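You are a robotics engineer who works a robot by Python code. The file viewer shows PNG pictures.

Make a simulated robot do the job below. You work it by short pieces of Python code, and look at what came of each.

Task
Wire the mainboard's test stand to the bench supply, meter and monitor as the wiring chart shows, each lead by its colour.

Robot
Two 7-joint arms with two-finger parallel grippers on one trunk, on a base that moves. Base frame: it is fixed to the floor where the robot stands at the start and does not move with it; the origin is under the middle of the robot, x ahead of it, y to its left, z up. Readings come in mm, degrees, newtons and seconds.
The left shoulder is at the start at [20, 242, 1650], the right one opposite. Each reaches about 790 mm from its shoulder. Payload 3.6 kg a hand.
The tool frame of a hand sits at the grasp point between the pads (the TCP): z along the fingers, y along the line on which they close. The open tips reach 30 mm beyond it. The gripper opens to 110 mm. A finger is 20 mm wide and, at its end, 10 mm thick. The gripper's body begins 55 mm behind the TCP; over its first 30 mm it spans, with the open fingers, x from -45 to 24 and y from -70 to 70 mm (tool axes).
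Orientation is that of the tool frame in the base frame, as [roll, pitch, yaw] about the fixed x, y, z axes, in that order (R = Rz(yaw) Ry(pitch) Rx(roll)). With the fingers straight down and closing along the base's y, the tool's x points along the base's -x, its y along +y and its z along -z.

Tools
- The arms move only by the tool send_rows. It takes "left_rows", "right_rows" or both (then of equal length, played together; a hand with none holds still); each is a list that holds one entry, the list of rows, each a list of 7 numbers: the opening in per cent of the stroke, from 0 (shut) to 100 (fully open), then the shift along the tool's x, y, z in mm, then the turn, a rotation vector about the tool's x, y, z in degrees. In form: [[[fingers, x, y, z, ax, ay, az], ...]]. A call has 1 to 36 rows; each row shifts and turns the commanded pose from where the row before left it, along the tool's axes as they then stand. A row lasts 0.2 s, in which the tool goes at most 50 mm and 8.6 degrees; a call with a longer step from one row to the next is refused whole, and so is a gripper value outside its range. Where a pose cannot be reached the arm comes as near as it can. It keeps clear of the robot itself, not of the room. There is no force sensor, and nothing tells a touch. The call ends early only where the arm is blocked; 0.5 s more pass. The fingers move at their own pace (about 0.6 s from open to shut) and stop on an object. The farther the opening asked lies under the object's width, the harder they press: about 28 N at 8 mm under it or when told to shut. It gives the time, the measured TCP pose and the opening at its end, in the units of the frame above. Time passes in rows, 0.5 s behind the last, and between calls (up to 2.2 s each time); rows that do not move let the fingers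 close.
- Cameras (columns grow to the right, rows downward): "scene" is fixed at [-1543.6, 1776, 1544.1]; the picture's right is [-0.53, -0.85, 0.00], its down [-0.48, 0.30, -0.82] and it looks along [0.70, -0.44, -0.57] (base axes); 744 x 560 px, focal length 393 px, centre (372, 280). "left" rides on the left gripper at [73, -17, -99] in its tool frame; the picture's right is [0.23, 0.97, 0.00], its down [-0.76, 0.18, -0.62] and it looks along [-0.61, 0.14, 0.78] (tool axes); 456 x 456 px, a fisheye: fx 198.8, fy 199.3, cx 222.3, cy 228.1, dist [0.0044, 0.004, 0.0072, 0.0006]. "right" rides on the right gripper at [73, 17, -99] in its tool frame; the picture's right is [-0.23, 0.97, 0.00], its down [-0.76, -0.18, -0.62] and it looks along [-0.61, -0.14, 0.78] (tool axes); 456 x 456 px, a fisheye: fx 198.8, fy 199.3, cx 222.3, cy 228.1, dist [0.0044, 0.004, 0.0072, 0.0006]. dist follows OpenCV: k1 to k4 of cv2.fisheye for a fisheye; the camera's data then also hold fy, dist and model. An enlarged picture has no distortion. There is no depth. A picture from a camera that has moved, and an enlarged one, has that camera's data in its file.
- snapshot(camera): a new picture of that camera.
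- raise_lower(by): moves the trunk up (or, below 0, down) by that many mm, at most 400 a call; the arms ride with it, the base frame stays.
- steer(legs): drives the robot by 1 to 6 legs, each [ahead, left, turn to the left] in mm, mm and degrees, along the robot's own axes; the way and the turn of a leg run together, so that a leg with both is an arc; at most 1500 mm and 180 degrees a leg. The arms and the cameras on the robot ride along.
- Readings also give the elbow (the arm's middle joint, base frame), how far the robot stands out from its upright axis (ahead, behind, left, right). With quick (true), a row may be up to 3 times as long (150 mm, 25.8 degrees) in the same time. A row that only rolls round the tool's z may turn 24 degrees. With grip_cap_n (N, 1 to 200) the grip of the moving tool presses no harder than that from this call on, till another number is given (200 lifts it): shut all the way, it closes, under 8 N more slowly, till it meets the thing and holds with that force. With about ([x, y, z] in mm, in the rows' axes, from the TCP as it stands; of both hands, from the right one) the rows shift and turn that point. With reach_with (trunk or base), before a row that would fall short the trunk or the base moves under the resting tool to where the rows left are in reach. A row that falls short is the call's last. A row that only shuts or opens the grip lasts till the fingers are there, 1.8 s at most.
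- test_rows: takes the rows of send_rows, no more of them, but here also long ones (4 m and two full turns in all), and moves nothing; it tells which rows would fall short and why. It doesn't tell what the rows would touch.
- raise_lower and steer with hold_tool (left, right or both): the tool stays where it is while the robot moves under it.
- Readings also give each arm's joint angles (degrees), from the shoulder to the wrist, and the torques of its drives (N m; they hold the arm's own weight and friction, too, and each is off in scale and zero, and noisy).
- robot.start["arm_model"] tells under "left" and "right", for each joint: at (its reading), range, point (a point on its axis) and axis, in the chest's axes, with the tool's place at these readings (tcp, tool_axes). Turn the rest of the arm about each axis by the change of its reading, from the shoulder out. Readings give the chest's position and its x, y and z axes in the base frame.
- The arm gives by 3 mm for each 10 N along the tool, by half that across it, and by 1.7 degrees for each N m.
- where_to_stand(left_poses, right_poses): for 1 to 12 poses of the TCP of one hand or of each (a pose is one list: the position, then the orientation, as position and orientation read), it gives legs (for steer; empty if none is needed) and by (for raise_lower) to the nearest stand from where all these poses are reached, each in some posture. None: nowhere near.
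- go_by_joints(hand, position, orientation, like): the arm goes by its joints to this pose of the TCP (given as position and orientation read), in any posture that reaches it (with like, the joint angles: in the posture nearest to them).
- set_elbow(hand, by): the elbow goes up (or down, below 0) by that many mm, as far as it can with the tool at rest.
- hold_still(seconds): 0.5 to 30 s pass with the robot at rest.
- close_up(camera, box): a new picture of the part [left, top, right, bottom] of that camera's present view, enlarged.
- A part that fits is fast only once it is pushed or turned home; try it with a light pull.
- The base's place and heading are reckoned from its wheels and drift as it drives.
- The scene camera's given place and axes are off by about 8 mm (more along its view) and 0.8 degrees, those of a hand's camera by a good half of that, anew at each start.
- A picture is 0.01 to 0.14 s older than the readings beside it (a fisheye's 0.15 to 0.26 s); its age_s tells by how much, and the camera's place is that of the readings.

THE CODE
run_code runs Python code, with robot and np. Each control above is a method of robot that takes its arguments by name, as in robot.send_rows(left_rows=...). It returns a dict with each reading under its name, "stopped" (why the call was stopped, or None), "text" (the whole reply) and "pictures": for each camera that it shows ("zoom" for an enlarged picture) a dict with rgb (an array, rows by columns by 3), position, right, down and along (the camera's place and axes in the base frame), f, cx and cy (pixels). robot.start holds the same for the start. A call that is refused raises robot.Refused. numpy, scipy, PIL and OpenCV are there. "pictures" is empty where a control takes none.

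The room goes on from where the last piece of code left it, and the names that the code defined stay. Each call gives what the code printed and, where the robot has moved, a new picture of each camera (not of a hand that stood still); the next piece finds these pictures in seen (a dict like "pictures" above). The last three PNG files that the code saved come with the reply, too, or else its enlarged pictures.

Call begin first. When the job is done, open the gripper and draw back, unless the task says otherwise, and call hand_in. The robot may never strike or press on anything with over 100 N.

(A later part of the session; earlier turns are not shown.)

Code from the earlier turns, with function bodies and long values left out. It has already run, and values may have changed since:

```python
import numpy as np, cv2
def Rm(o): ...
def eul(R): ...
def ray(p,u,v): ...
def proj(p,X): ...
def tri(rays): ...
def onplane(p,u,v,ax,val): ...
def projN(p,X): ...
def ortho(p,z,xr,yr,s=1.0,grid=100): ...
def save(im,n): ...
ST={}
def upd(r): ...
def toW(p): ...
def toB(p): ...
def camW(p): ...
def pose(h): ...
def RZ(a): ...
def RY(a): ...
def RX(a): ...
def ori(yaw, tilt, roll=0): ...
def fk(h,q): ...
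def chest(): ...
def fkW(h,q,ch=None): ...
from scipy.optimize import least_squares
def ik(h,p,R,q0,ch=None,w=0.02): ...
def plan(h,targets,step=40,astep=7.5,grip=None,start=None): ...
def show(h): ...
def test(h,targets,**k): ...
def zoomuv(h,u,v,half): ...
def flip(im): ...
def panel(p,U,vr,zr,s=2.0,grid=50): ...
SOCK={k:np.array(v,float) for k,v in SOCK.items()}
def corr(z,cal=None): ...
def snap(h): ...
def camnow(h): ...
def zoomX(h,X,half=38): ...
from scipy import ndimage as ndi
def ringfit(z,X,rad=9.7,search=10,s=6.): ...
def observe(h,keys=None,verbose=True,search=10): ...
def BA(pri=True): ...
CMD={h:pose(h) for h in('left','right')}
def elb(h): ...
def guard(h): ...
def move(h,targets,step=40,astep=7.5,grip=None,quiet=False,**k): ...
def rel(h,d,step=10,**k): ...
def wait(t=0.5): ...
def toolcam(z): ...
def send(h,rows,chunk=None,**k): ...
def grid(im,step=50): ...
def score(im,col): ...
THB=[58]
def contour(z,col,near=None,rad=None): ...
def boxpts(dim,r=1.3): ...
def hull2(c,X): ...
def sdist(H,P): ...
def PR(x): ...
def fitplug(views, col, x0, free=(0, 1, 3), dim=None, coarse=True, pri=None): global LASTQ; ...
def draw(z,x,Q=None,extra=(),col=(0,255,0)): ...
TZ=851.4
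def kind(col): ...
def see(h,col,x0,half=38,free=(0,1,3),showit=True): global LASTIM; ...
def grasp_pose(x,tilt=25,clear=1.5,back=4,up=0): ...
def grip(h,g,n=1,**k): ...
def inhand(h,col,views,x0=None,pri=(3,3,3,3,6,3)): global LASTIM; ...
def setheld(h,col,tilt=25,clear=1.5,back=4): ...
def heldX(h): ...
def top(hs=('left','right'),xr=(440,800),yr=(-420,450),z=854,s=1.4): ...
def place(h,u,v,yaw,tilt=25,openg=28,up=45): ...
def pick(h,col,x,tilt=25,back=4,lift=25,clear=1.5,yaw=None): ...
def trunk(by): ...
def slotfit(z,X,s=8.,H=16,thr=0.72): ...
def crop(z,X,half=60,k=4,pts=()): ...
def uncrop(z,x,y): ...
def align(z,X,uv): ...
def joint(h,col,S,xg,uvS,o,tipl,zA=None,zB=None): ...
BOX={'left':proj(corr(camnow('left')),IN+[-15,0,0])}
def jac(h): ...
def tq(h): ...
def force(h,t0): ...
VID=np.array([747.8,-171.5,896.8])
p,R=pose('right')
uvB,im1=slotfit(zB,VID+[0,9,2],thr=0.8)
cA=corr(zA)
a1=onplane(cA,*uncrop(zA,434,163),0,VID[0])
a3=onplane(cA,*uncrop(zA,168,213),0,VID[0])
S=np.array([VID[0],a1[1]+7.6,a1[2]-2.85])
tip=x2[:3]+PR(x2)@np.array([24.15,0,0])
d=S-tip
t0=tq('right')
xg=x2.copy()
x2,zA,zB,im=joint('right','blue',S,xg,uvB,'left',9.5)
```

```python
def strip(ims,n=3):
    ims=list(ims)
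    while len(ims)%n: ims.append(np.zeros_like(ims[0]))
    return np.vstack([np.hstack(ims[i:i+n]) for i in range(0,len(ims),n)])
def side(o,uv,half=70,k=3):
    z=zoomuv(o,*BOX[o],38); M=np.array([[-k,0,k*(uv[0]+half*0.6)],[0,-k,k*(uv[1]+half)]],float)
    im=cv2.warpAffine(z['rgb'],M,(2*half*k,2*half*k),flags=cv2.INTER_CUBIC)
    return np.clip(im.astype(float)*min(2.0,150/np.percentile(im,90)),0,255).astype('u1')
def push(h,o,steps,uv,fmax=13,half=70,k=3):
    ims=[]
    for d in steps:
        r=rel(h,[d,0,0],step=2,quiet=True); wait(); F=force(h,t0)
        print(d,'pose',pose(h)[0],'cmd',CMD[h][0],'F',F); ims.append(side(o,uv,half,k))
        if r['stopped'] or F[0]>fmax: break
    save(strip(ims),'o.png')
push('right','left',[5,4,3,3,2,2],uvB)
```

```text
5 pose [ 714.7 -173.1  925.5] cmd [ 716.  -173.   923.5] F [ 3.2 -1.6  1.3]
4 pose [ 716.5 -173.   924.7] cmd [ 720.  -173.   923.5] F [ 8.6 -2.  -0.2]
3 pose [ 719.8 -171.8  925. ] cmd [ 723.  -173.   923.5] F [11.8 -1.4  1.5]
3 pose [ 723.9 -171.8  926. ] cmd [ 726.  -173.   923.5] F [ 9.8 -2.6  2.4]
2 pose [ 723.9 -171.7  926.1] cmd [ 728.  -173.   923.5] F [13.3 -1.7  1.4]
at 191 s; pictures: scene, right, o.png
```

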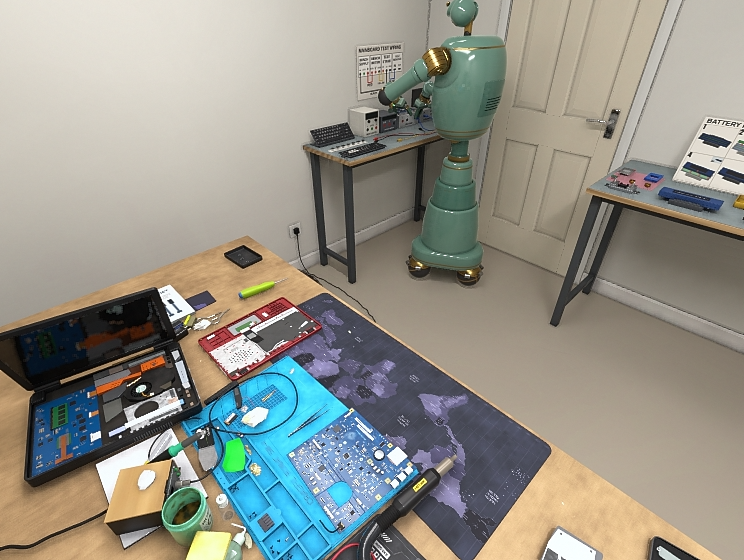

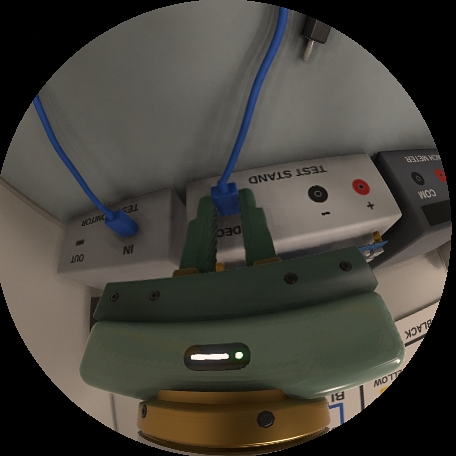

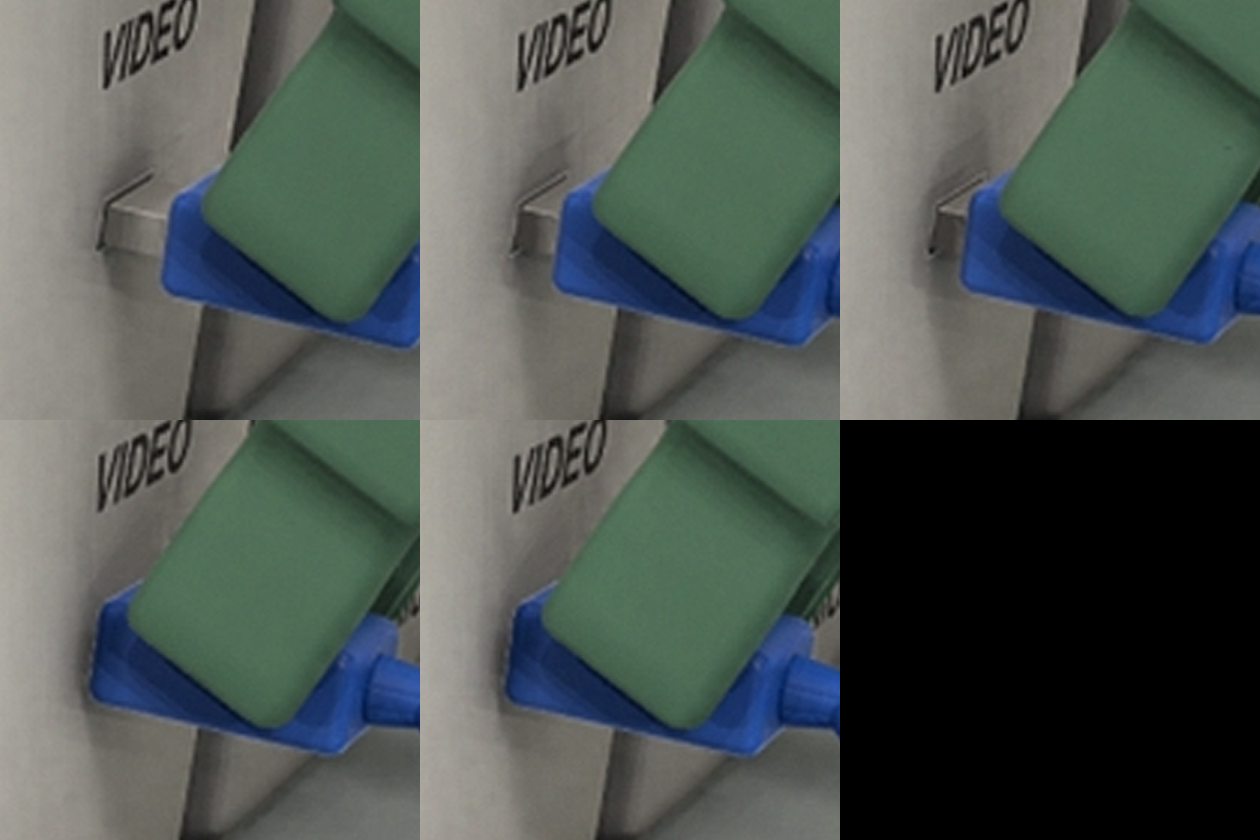

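```python
push('right','left',[2,-7,-4,6,-2],uvB,fmax=25)
grip('right',30); r=rel('right',[-15,0,35],step=12); wait()
zB=zoomuv('left',*BOX['left'],38); a=flip(zB['rgb'])
r=move('left',[([600,170,1050],ori(-70,35)),([540,280,1070],ori(-50,25))])
r=upd(robot.set_elbow(hand='left',by=-120))
r=move('right',([620,-110,990],ori(-10,25))); wait()
save(top(),'p.png'); save(a,'q.png')
```

```text
2 pose [ 724.1 -171.7  926.2] cmd [ 730.  -173.   923.5] F [19.  -2.6  0.7]
-7 pose [ 723.7 -171.7  925.8] cmd [ 723.  -173.   923.5] F [ 3.2 -1.6  2.2]
-4 pose [ 721.9 -171.8  924.6] cmd [ 719.  -173.   923.5] F [-6.8  0.8  2.4]
6 pose [ 722.2 -171.9  924.9] cmd [ 725.  -173.   923.5] F [3.6 0.3 2.1]
-2 pose [ 722.2 -171.9  924.9] cmd [ 723.  -173.   923.5] F [ 3.9 -0.7  1. ]
right p [ 706.6 -172.6  961.2] yaw 0.3 tilt 25.1 roll 0.2 w 32.8 elb [ 350.3 -183.4 1040.7] q [  26.     6.3   -2.4   91.7   41.1 -108.3   37.2]
left p [ 541.1  279.  1068. ] yaw -49.7 tilt 25.2 roll -0.3 w 110.0 elb [ 353.8  592.8 1239.8] q [ 63.   62.5 -72.5 132.8  88.6 -80.6  42.4]
right p [ 618.9 -109.1  992.2] yaw -9.8 tilt 25.1 roll 0.3 w 32.8 elb [ 291.6 -104.9 1016.4] q [  13.8   -7.7   -4.8  115.2   32.2 -126.7   54.3]
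at 205 s; pictures: scene, right, left, o.png, p.png, q.png
```

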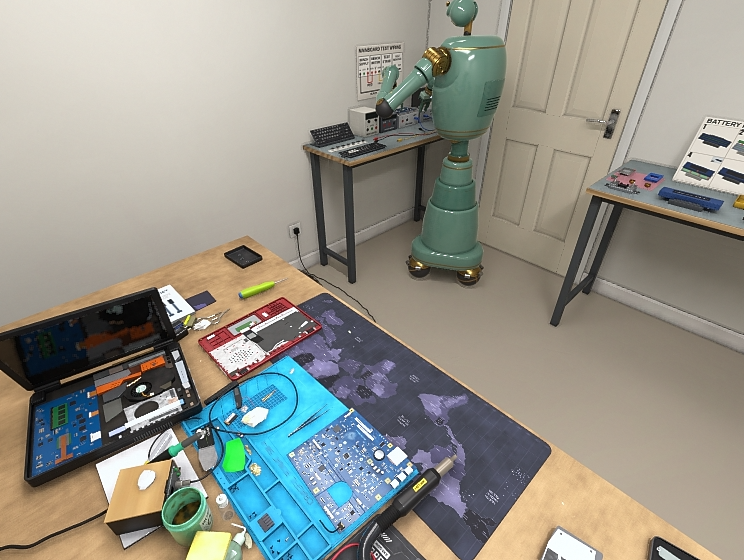

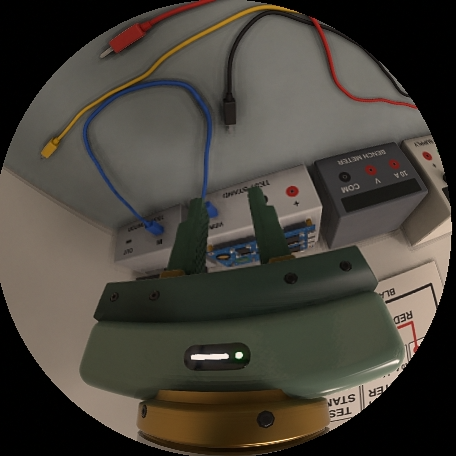

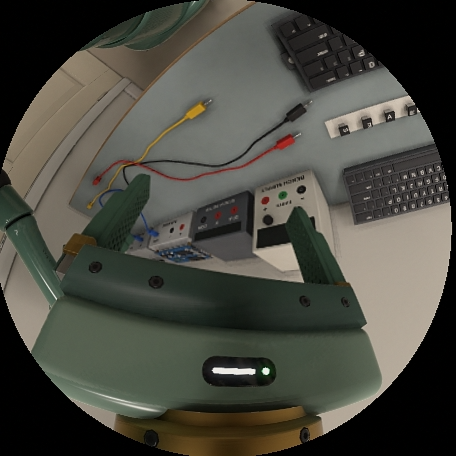

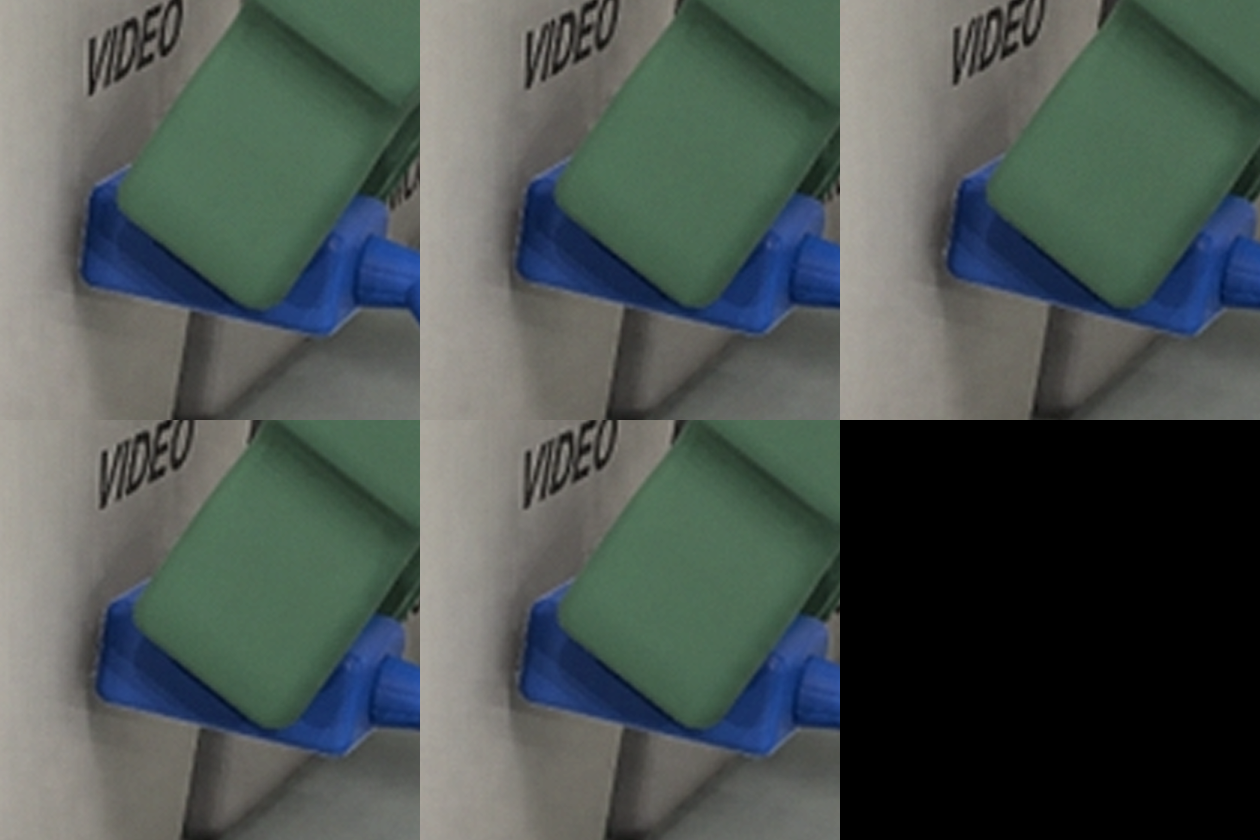

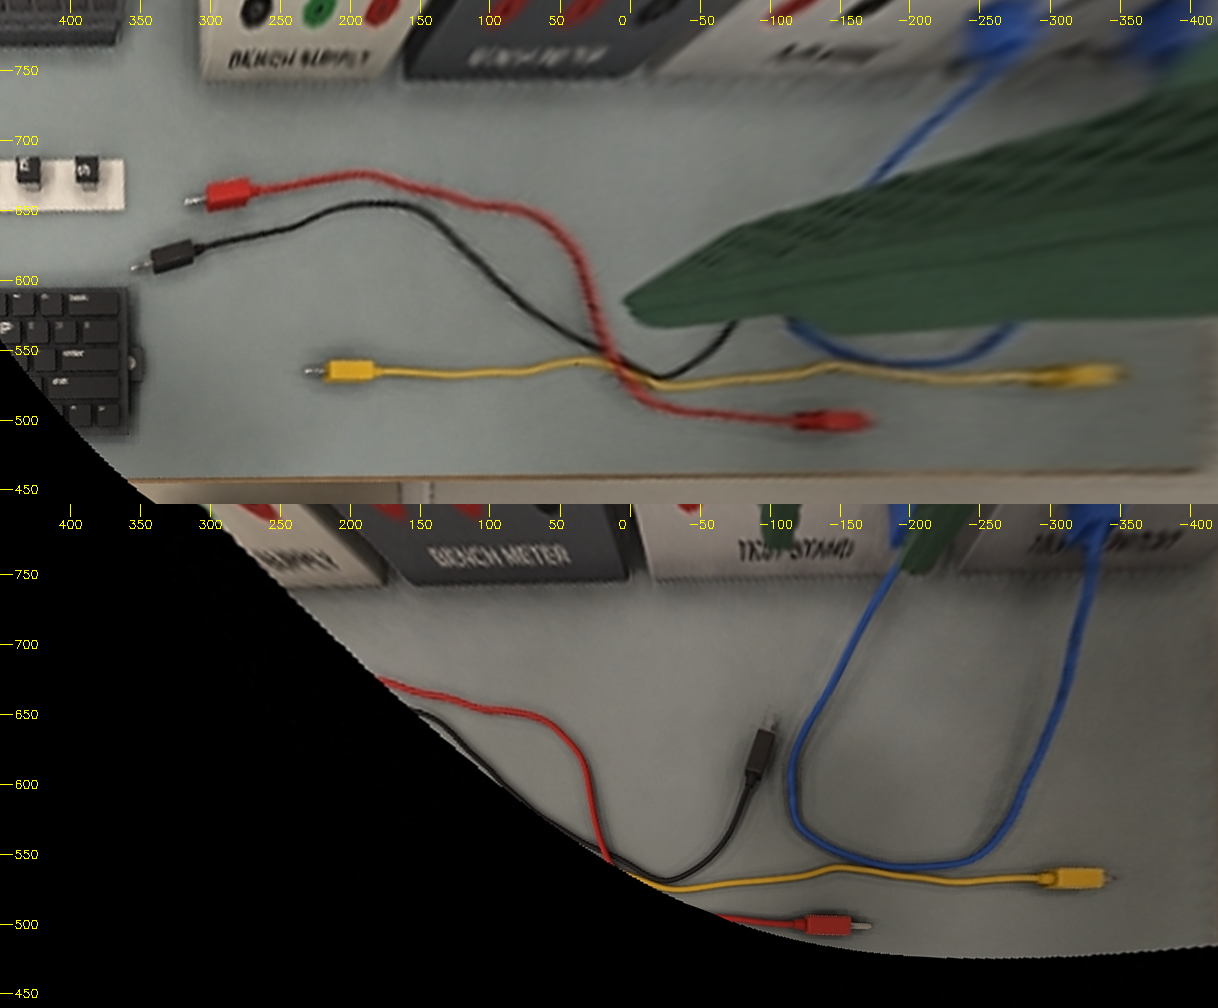

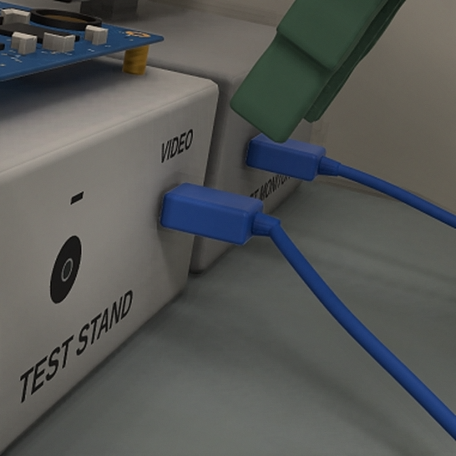

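```python
xk=np.array([621,-91,TZ+6.3,-17,0,0])
r=move('right',grasp_pose(xk,up=35),grip=23); wait()
THB[0]=48
xk=see('right','black',xk); save(flip(LASTIM),'o.png')
```

```text
right p [610.8 -87.6 920.6] yaw -16.5 tilt 24.9 roll 0.2 w 25.7 elb [ 264.6 -120.4 1009.6] q [   8.7   -4.1  -12.5  106.1   20.9 -109.5   61.3]
see right black [618.1 -92.  857.7 -16.    0.    0. ] e0.44 [222]
at 207 s; pictures: scene, right, o.png
```

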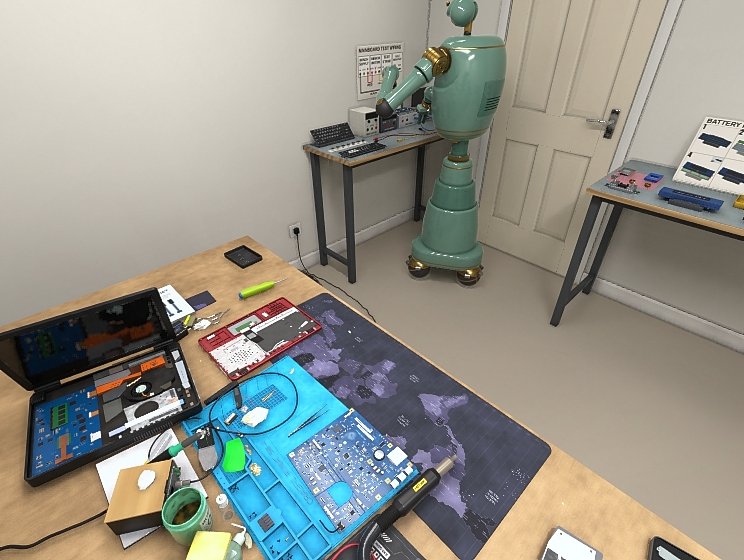

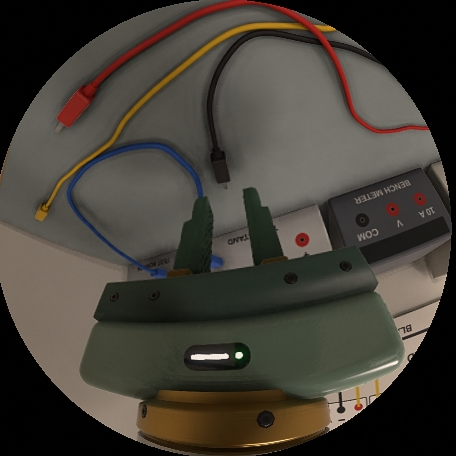

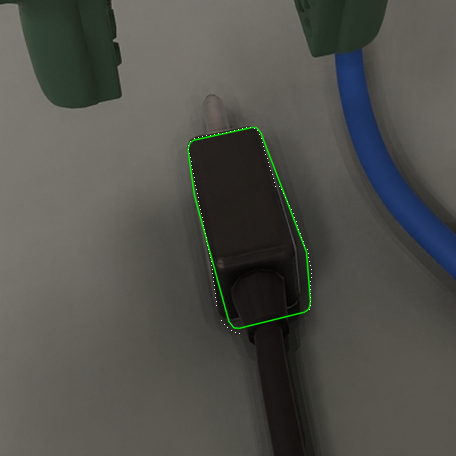

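```python
x=pick('right','black',xk,clear=1.0,lift=35)
assert 10.5<ST['right_grip_width']<14
K='t-'; S=SOCK[K].copy()
r=move('right',[([660,S[1],926],ori(0,25)),([S[0]-57,S[1]-1,S[2]+26.5],ori(0.3,25))],step=15)
r=move('left',[([600,200,1030],ori(-70,35)),([650,120,980],ori(-80,45))]); wait()
BOX['left']=proj(corr(camnow('left')),S+[-20,0,0]); zB=zoomuv('left',*BOX['left'],38); zA=zoomX('right',S+[-25,0,0],38)
save(np.hstack([flip(zA['rgb']),flip(zB['rgb'])]),'p.png')
```

```text
see right black [609.3 -88.2 857.7 -22.5   0.    0. ] e0.56 [171]
corr [-8.   5.  -4.7]
Traceback (most recent call last):
  File "code53", line 2, in <module>
    x=pick('right','black',xk,clear=1.0,lift=35)
  File "code32", line 10, in pick
    assert np.linalg.norm(d[:2])<8
           ^^^^^^^^^^^^^^^^^^^^^^^
AssertionError
at 208 s; pictures: scene, right, 438_zoom.png
```

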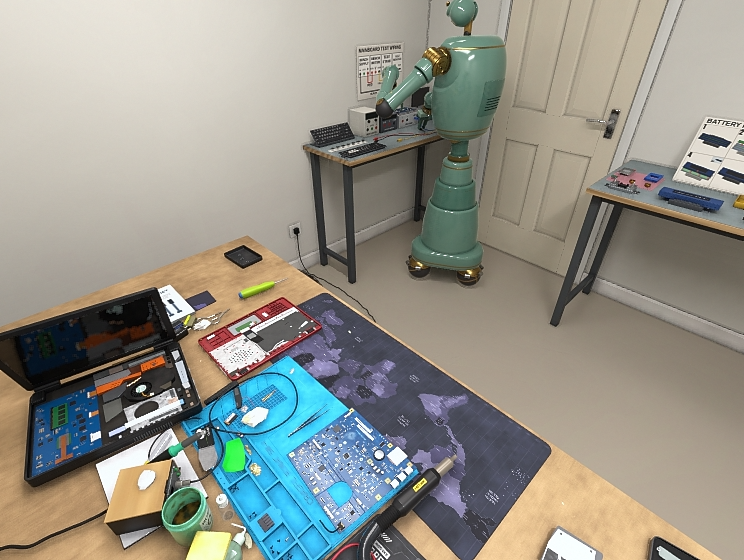

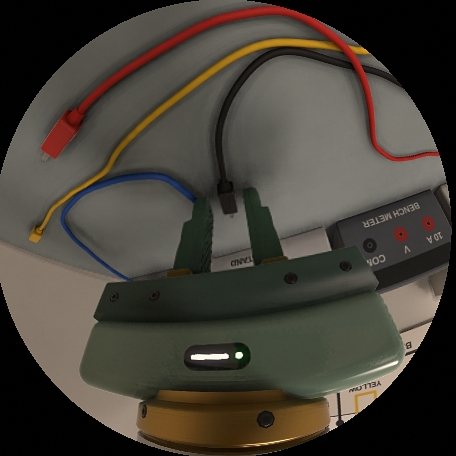

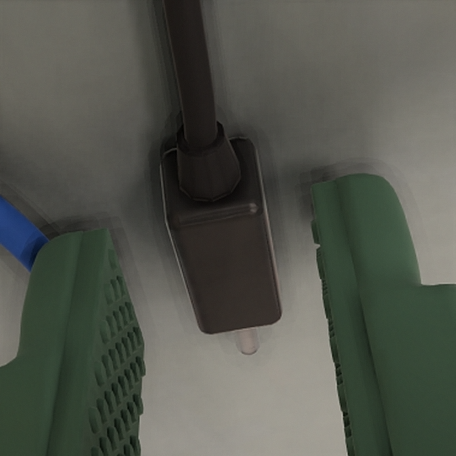

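```python
z=zoomX('right',xk[:3]); c=corr(z)
def from_corners(c,front,rear):
    f=[onplane(c,*q,2,TZ+12.2) for q in front]; b=[onplane(c,*q,2,TZ+12.2) for q in rear]
    F=np.mean(f,0);B=np.mean(b,0); print('len',np.linalg.norm(F-B),'w',np.linalg.norm(f[0]-f[1]))
    d=(F-B)/np.linalg.norm(F-B); m=F-d*14.8
    return np.array([m[0],m[1],TZ+6.3,np.degrees(np.arctan2(d[1],d[0])),0,0])
xk=from_corners(c,[(200,334),(282,321)],[(167,222),(263,208)]); print(xk)
def finish_pick(h,col,x,clear=1.0,lift=30,tilt=25,back=4,yaw=None):
    y=x.copy()
    if yaw is not None: y[3]=yaw
    p,R=grasp_pose(y,tilt,clear,back); d=p-pose(h)[0]; d[2]=p[2]-CMD[h][0][2]-0.5*(pose(h)[0][2]-CMD[h][0][2]); print('corr',d)
    assert np.linalg.norm(d[:2])<8
    move(h,(CMD[h][0]+d,R),step=5); grip(h,0); print('width',ST[h+'_grip_width'])
    rel(h,[0,0,lift],quiet=True); wait(); setheld(h,col,tilt,clear,back)
    assert 10.5<ST[h+'_grip_width']<14
finish_pick('right','black',xk)
K='t-'; S=SOCK[K].copy()
r=move('right',[([660,S[1],926],ori(0,25)),([S[0]-57,S[1]-1,S[2]+26.5],ori(0.3,25))],step=15)
r=move('left',[([600,200,1030],ori(-70,35)),([650,120,980],ori(-80,45))]); wait()
BOX['left']=proj(corr(camnow('left')),S+[-20,0,0]); zB=zoomuv('left',*BOX['left'],38); zA=zoomX('right',S+[-25,0,0],38)
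save(np.hstack([flip(zA['rgb']),flip(zB['rgb'])]),'p.png')
```

```text
len 28.396346804031253 w 12.26601231575474
[616.8 -89.7 857.7 -19.    0.    0. ]
corr [-0.7  2.9 -4.7]
right p [606.5 -85.6 883.7] yaw -18.6 tilt 24.8 roll 0.2 w 25.7 elb [ 255.1 -134.6 1005.6] q [   7.2   -1.8  -15.   101.3   17.4 -101.9   64.2]
width 12.2
right p [689.6 -94.9 924.5] yaw 0.2 tilt 25.2 roll 0.1 w 12.2 elb [ 335.4 -160.6 1029.8] q [  22.2    3.   -13.2   91.    33.2 -101.5   44.6]
left p [652.  118.7 980.3] yaw -79.8 tilt 45.1 roll -0.1 w 110.0 elb [ 375.4  386.1 1060.7] q [ 32.4  12.3 -30.6  86.9  85.7 -90.6 -22. ]
at 215 s; pictures: scene, right, left, p.png
```

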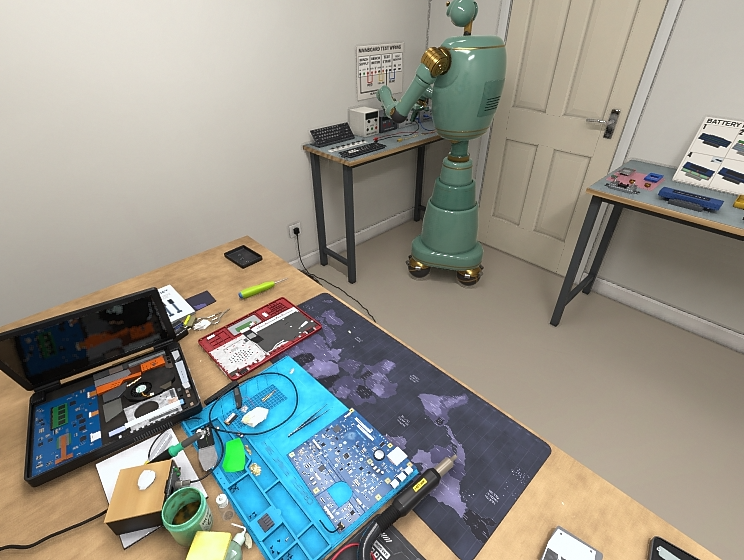

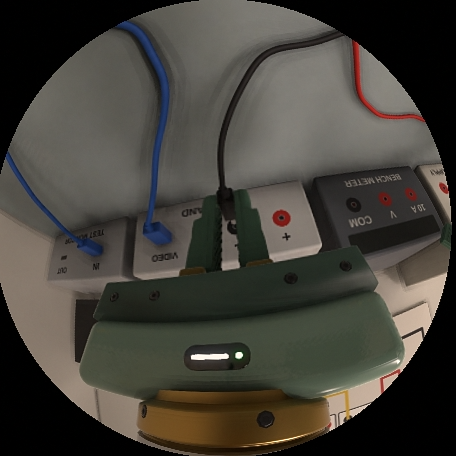

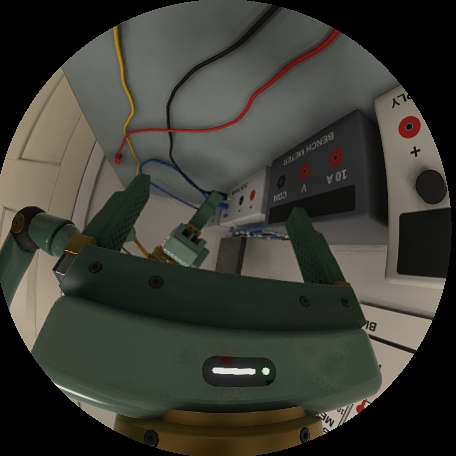

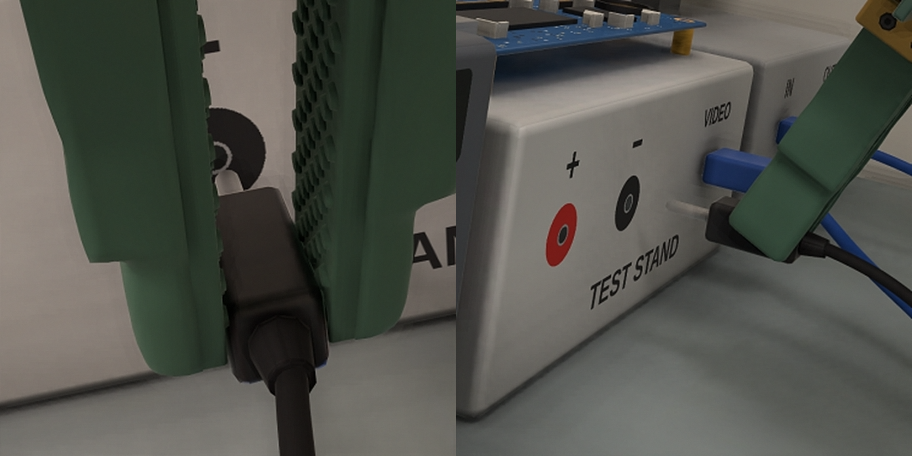

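```python
def ringfit2(z,X,red,rad=9.0,search=14,s=6.):
    c=corr(z); H=search+rad+4
    im=ndi.gaussian_filter(panel(c,X[0],(X[1]-H,X[1]+H),(X[2]-H,X[2]+H),s,0).astype(float),(1.2,1.2,0))
    R_,G_,B_=im[...,0],im[...,1],im[...,2]; sm=im.sum(-1)+12
    green=ndi.binary_dilation(ndi.binary_opening(((G_-R_)/sm>0.04)&(G_>B_),iterations=2),iterations=5)
    f=((R_-G_)/sm*2) if red else -np.log(sm)
    gy,gx=np.gradient(f); g=np.hypot(gx,gy); g[green]=0
    th=np.arctan2(gy,gx); thr=max(np.percentile(g,97)*0.35,1e-3)
    nx=ndi.map_coordinates(g,[np.indices(g.shape)[0]+np.sin(th),np.indices(g.shape)[1]+np.cos(th)],order=1); px=ndi.map_coordinates(g,[np.indices(g.shape)[0]-np.sin(th),np.indices(g.shape)[1]-np.cos(th)],order=1)
    ys,xs=np.nonzero((g>thr)&(g>=nx)&(g>=px)); t=th[ys,xs]
    cx=xs+rad*s*np.cos(t); cy=ys+rad*s*np.sin(t)
    acc=np.zeros(g.shape); ok=(cx>=0)&(cy>=0)&(cx<g.shape[1]-1)&(cy<g.shape[0]-1); np.add.at(acc,(cy[ok].round().astype(int),cx[ok].round().astype(int)),1)
    acc=ndi.gaussian_filter(acc,3); m=int((rad+4)*s); acc[:m]=0;acc[-m:]=0;acc[:,:m]=0;acc[:,-m:]=0
    y0,x0=np.unravel_index(acc.argmax(),acc.shape); q=np.array([x0,y0,rad*s],float)
    for gate in(6,3):
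        k=(abs(np.hypot(xs-q[0],ys-q[1])-q[2])<gate)&(np.hypot(cx-q[0],cy-q[1])<16)
        q=least_squares(lambda q:np.r_[np.hypot(xs[k]-q[0],ys[k]-q[1])-q[2],(q[2]-rad*s)*2],q,loss='soft_l1').x
    Y=np.array([X[0],X[1]+H-q[0]/s,X[2]+H-q[1]/s]); print('ring',Y,'r %.2f'%(q[2]/s),k.sum())
    return proj(c,Y),Y
def look(h,o,K,red=None):
    global zA,zB,cA,cB,S,uvB
    red=K in('s+','m10','t+') if red is None else red
    zA=zoomX(h,SOCK[K]+[-15,0,0],38); zB=zoomuv(o,*BOX[o],38)
    uvA,S=ringfit2(zA,SOCK[K],red,search=6); uvB,_=ringfit2(zB,SOCK[K],red)
    cA=align(zA,S,uvA); cB=align(zB,S,uvB)
    a=crop(cA,S+[-8,0,0],75,4,[S]); b=crop(cB,S+[-14,0,0],75,4,[S])
    save(np.hstack([a,b]),'o.png')
def tipoff(a,b):
    X,e=tri([ray(cA,*uncrop(cA,*a)),ray(cB,*uncrop(cB,b[0]-600,b[1]))])
    with np.printoptions(precision=2): print('S-tip',S-X,e)
    return S-X
look('right','left','t-')
```

```text
ring [747.3 -92.8 896.5] r 8.98 139
ring [747.3 -86.3 898.2] r 8.61 338
at 215 s; pictures: o.png
```

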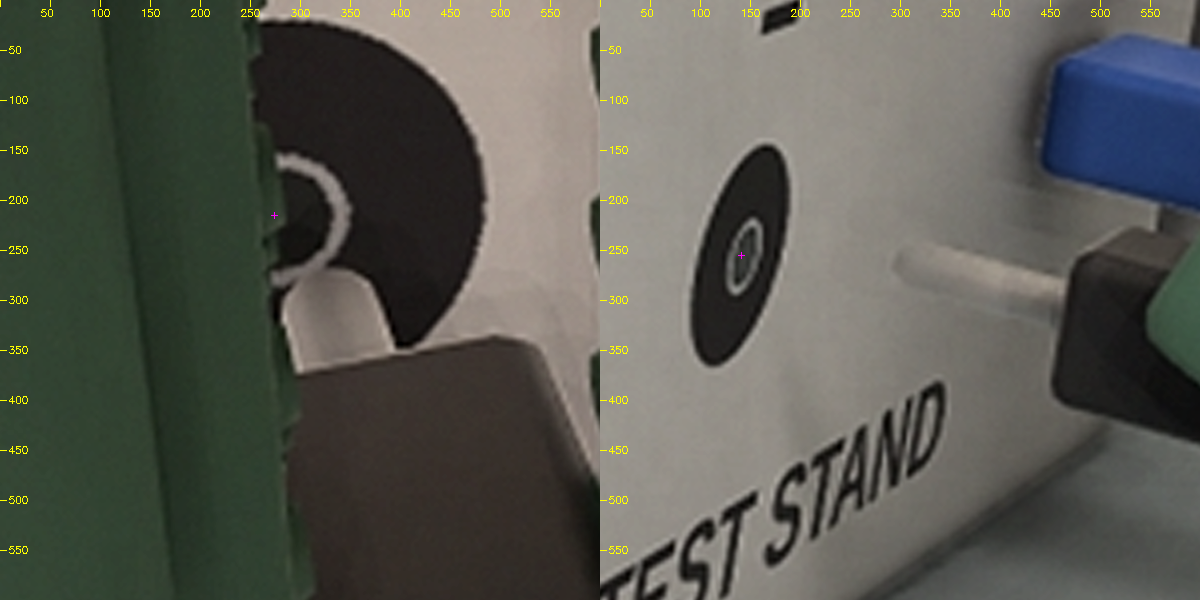

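```python
d=tipoff((332,316),(914,264))
def pitch(d,b):
    X=S-d; Y=onplane(cB,*uncrop(cB,b[0]-600,b[1]),1,X[1]); print('axis',X-Y,'pitch up %.1f'%np.degrees(np.arctan2((X-Y)[2],(X-Y)[0])))
pitch(d,(1060,299))
r=rel('right',[d[0]-5,d[1],d[2]],step=4); wait(); t0=tq('right')
look('right','left','t-')
```

```text
S-tip [14.68  0.67 -2.69] [0.2, 0.2]
axis [12.5 -0.  -0.5] pitch up -2.4
right p [699.8 -92.7 923.1] yaw 0.8 tilt 25.2 roll 0.2 w 12.2 elb [ 339.6 -163.8 1035.7] q [  23.9    3.   -13.5   88.3   33.1 -100.    43.7]
ring [747.3 -94.4 897. ] r 8.98 138
ring [747.3 -86.4 898. ] r 8.61 332
at 217 s; pictures: scene, right, o.png
```

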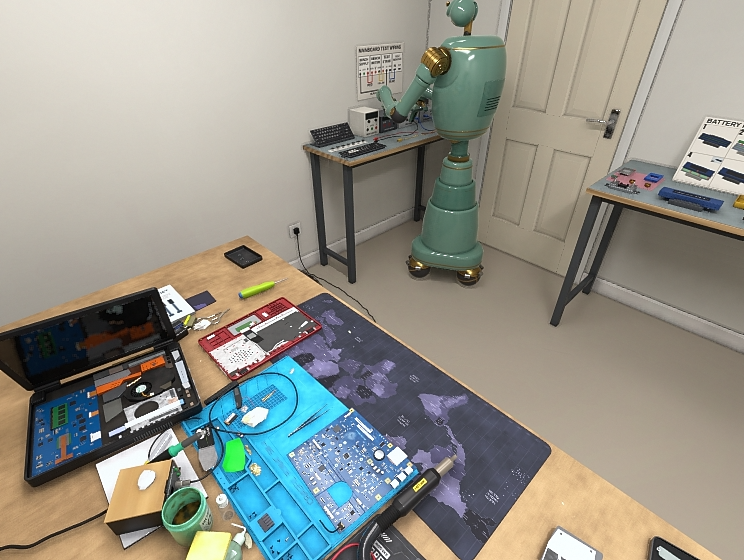

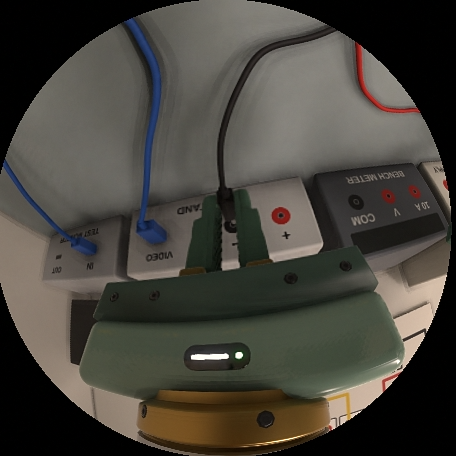

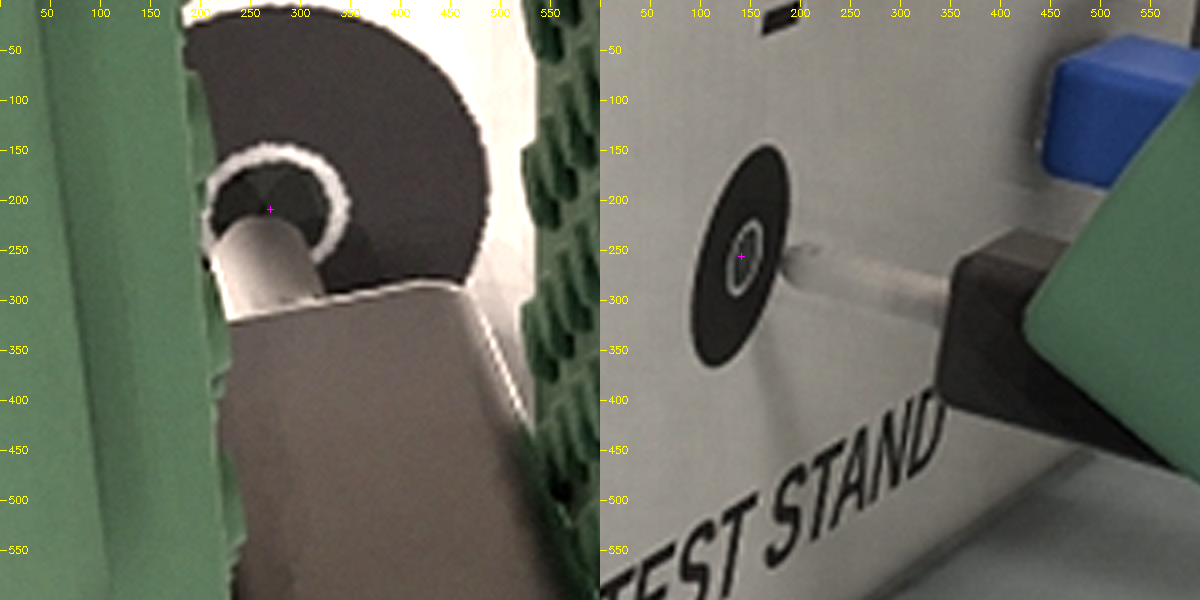

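```python
d=tipoff((264,264),(802,264))
r=rel('right',[1.5,d[1],d[2]],step=2); wait(); t0=tq('right')
def side(o,uv,half=70,k=3):
    z=zoomuv(o,*BOX[o],38); sg=1 if o=='left' else -1
    M=np.array([[-k,0,k*(uv[0]+half*(1-0.55*sg))],[0,-k,k*(uv[1]+half)]],float)
    im=cv2.warpAffine(z['rgb'],M,(2*half*k,2*half*k),flags=cv2.INTER_CUBIC)
    return np.clip(im.astype(float)*min(2.0,150/np.percentile(im,90)),0,255).astype('u1')
push('right','left',[4,4,4,3,3,3,2,2,2],uvB,fmax=14)
```

```text
S-tip [ 5.82 -1.02 -0.83] [0.2, 0.2]
right p [699.3 -94.8 922.9] yaw 0.8 tilt 25.2 roll 0.2 w 12.2 elb [ 343.  -159.1 1035.5] q [ 24.2   3.1 -13.5  87.8  33.1 -99.6  43.4]
4 pose [703.8 -95.1 921.3] cmd [705.5 -95.5 920.2] F [-0.5 -0.1  1. ]
4 pose [707.4 -95.3 922. ] cmd [709.5 -95.5 920.2] F [ 3.8 -0.7  1.1]
4 pose [710.9 -94.9 922.4] cmd [713.5 -95.5 920.2] F [ 4.1 -1.2  0.9]
3 pose [713.4 -95.1 921.6] cmd [716.5 -95.5 920.2] F [ 7.9 -1.  -0.5]
3 pose [716.7 -94.5 921.5] cmd [719.5 -95.5 920.2] F [ 9.5 -2.   0.3]
3 pose [719.2 -94.  921.8] cmd [722.5 -95.5 920.2] F [ 9.5 -1.1 -0.8]
2 pose [719.3 -94.  922. ] cmd [724.5 -95.5 920.2] F [15.3 -0.8 -1.8]
at 226 s; pictures: scene, right, o.png
```

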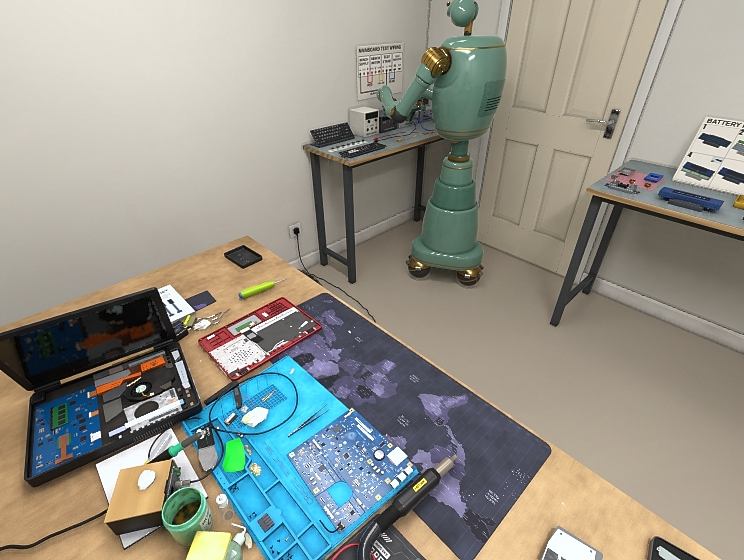

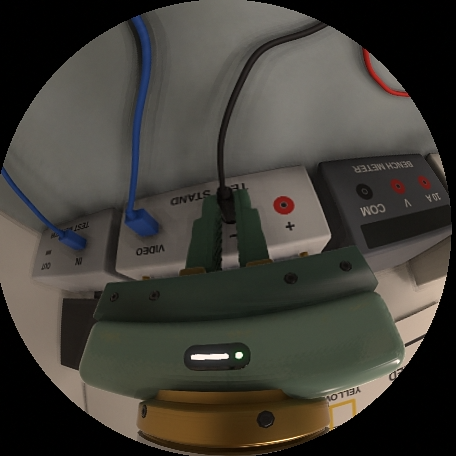

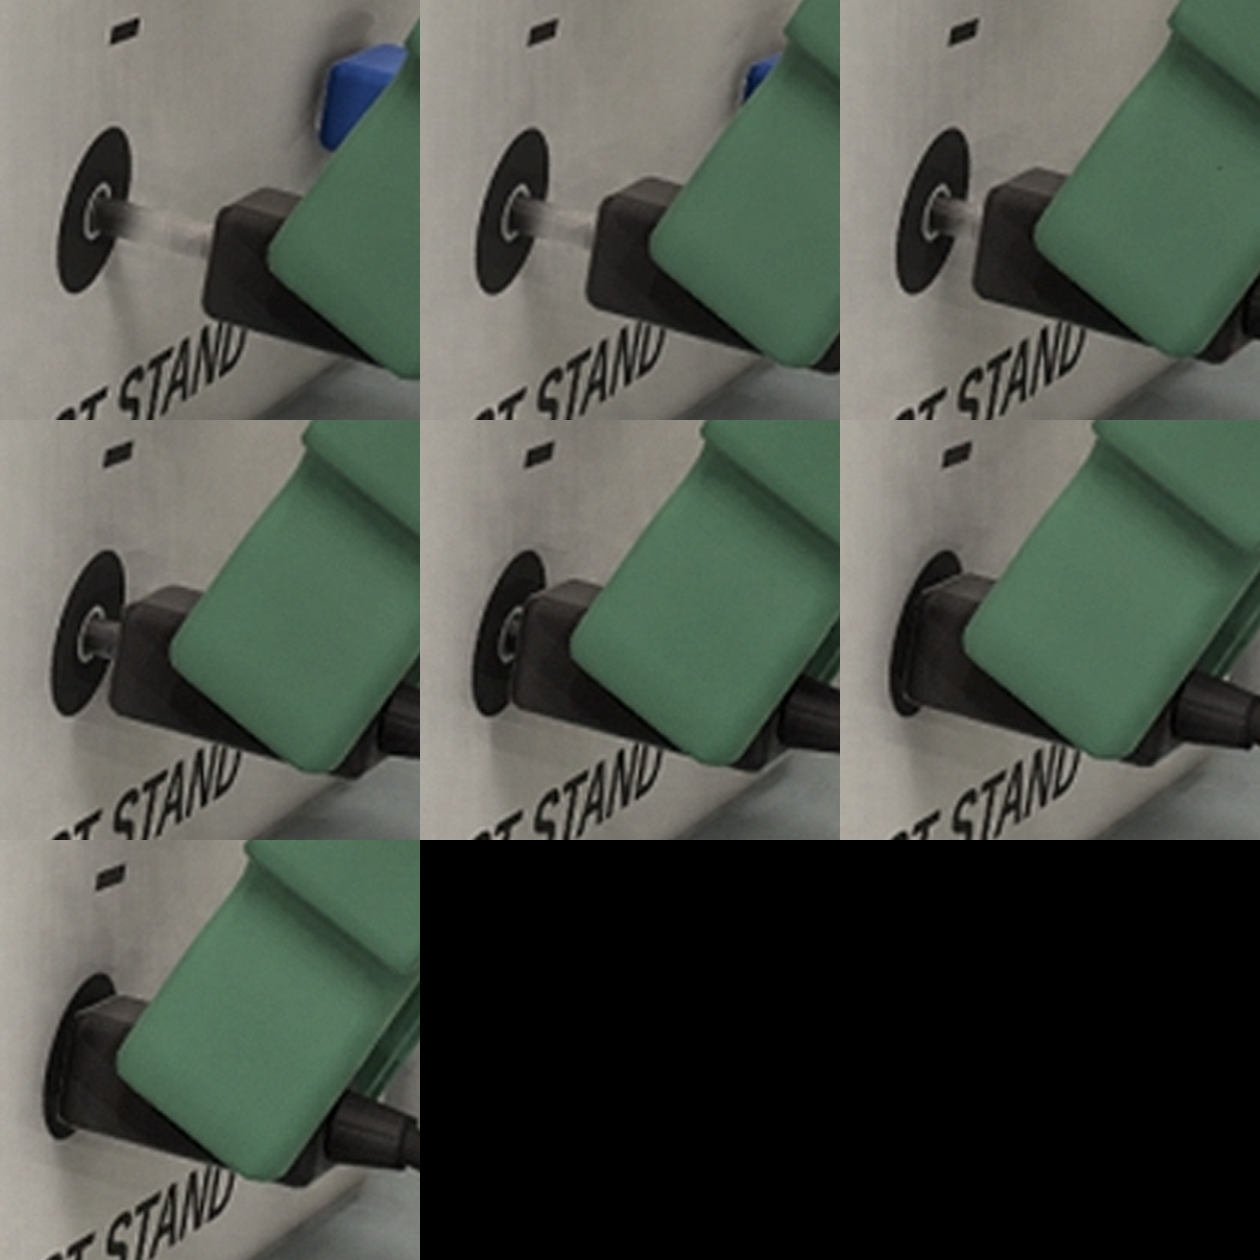

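```python
def test_release(h,o,g=22):
    push(h,o,[1.5,-6.5,-4,6.5,-2],uvB,fmax=28,half=60,k=2)
    grip(h,g); rel(h,[-15,0,35],step=12,quiet=True); wait()
    save(flip(zoomuv(o,*BOX[o],38)['rgb']),'q.png')
test_release('right','left')
r=move('left',[([590,220,1040],ori(-65,35)),([550,300,1060],ori(-40,25))])
r=upd(robot.set_elbow(hand='left',by=-100))
xr=np.array([499,-141,TZ+6.3,-90,0,0])
r=move('right',[([620,-120,975],ori(-30,25)),([540,-130,945],ori(-75,25)),grasp_pose(xr,up=28)],grip=26); wait()
xr=see('right','red',xr); save(flip(LASTIM),'p.png')
```

```text
1.5 pose [719.4 -94.  922.1] cmd [726.  -95.5 920.2] F [19.9 -0.7 -1.1]
-6.5 pose [719.1 -94.  921.8] cmd [719.5 -95.5 920.2] F [ 3.7 -0.4  1.4]
-4 pose [717.3 -94.9 921.5] cmd [715.5 -95.5 920.2] F [-6.1 -1.1  2.4]
6.5 pose [718.5 -94.4 921.7] cmd [722.  -95.5 920.2] F [ 9.7 -1.9  0.5]
-2 pose [718.5 -94.5 921.7] cmd [720.  -95.5 920.2] F [ 6.7 -2.5  0.8]
left p [ 551.5  299.7 1058. ] yaw -39.8 tilt 24.9 roll 0.0 w 110.0 elb [ 306.8  545.8 1114.7] q [  23.9   45.4  -26.4  131.8   89.6 -113.2   48.5]
right p [ 499.8 -129.7  912.9] yaw -89.7 tilt 25.1 roll 0.2 w 28.9 elb [ 228.5 -122.4 1006.9] q [   2.5   -3.7  -16.2  111.4   35.2 -155.3  159.8]
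see right red [ 500.1 -143.8  857.7 -103.     0.     0. ] e0.12 [217]
at 243 s; pictures: scene, right, left, o.png, q.png, p.png
```

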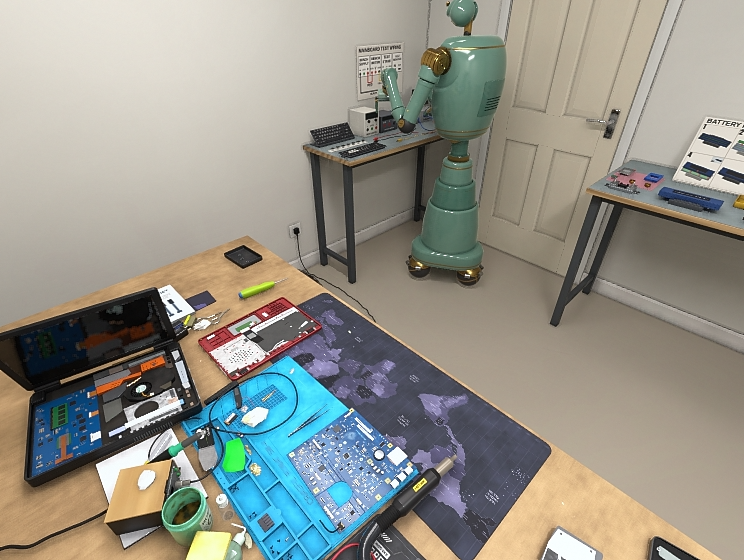

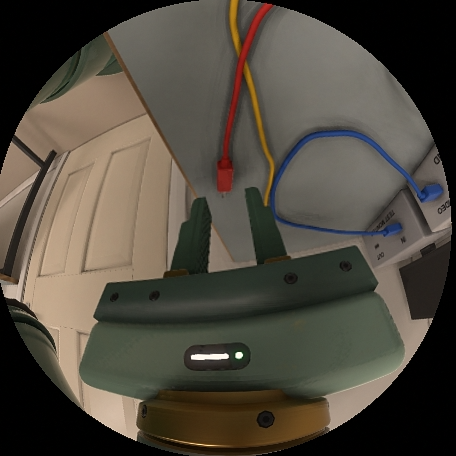

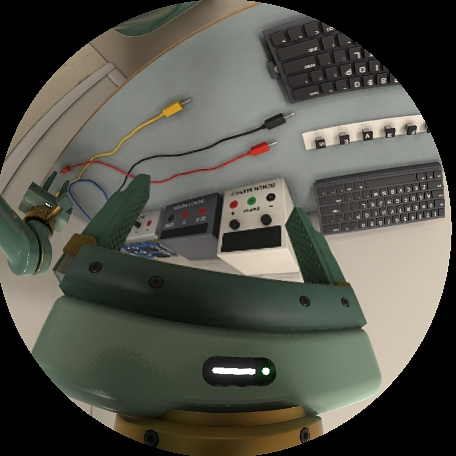

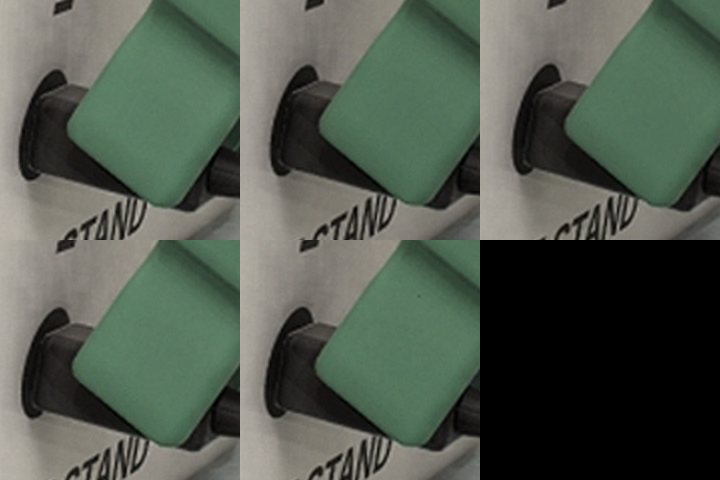

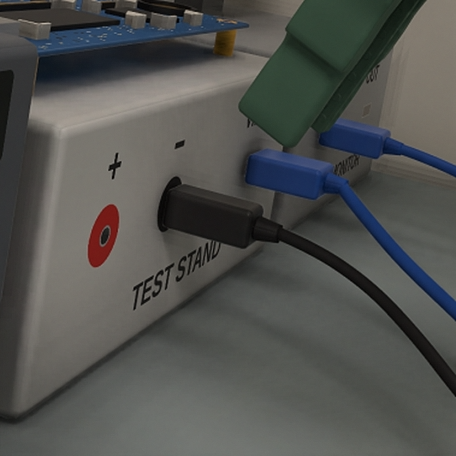

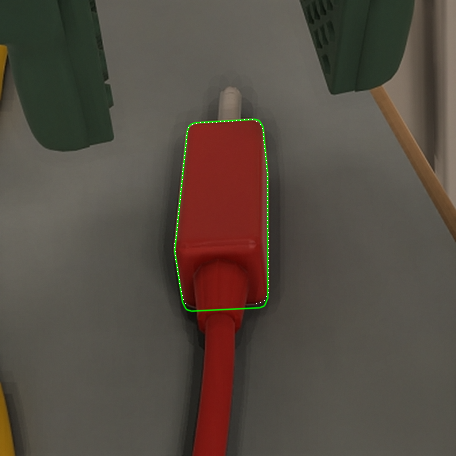

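```python
x=pick('right','red',xr,clear=1.2,lift=22,yaw=-95)
assert 10.5<ST['right_grip_width']<14
r=move('left',[([550,380,1060],ori(-50,25))])
r=move('right',[([540,-120,950],ori(-65,25)),([560,-40,1020],ori(-20,25)),([600,70,1020],ori(10,25))],step=20); wait()
save(top(),'p.png')
```

```text
see right red [ 501.4 -141.3  857.7 -102.9    0.     0. ] e0.13 [225]
corr [ 1.7  2.6 -4.7]
right p [ 502.4 -130.   884.1] yaw -94.8 tilt 25.1 roll 0.1 w 28.9 elb [ 233.9 -120.7 1005.8] q [   3.4   -3.7  -15.4  105.    30.5 -147.8  160.6]
width 11.8
inhand [ 501.56 -144.34  879.43  -94.58    1.     -0.79] tool [-1.18  0.19 30.01] [ 0.18  1.1  -0.88] e0.14 [116]
left p [ 550.4  379.9 1060.1] yaw -49.9 tilt 24.9 roll -0.1 w 110.0 elb [ 275.2  495.  1055.6] q [  12.1   30.9    5.5  126.1  109.3 -141.1   30.2]
right p [ 597.    70.6 1023. ] yaw 10.2 tilt 25.1 roll -0.1 w 11.8 elb [ 362.1 -137.1 1044.5] q [  29.7    1.4  -43.4  109.5   56.6 -136.1   87.1]
at 255 s; pictures: scene, right, left, o.png, p.png
```

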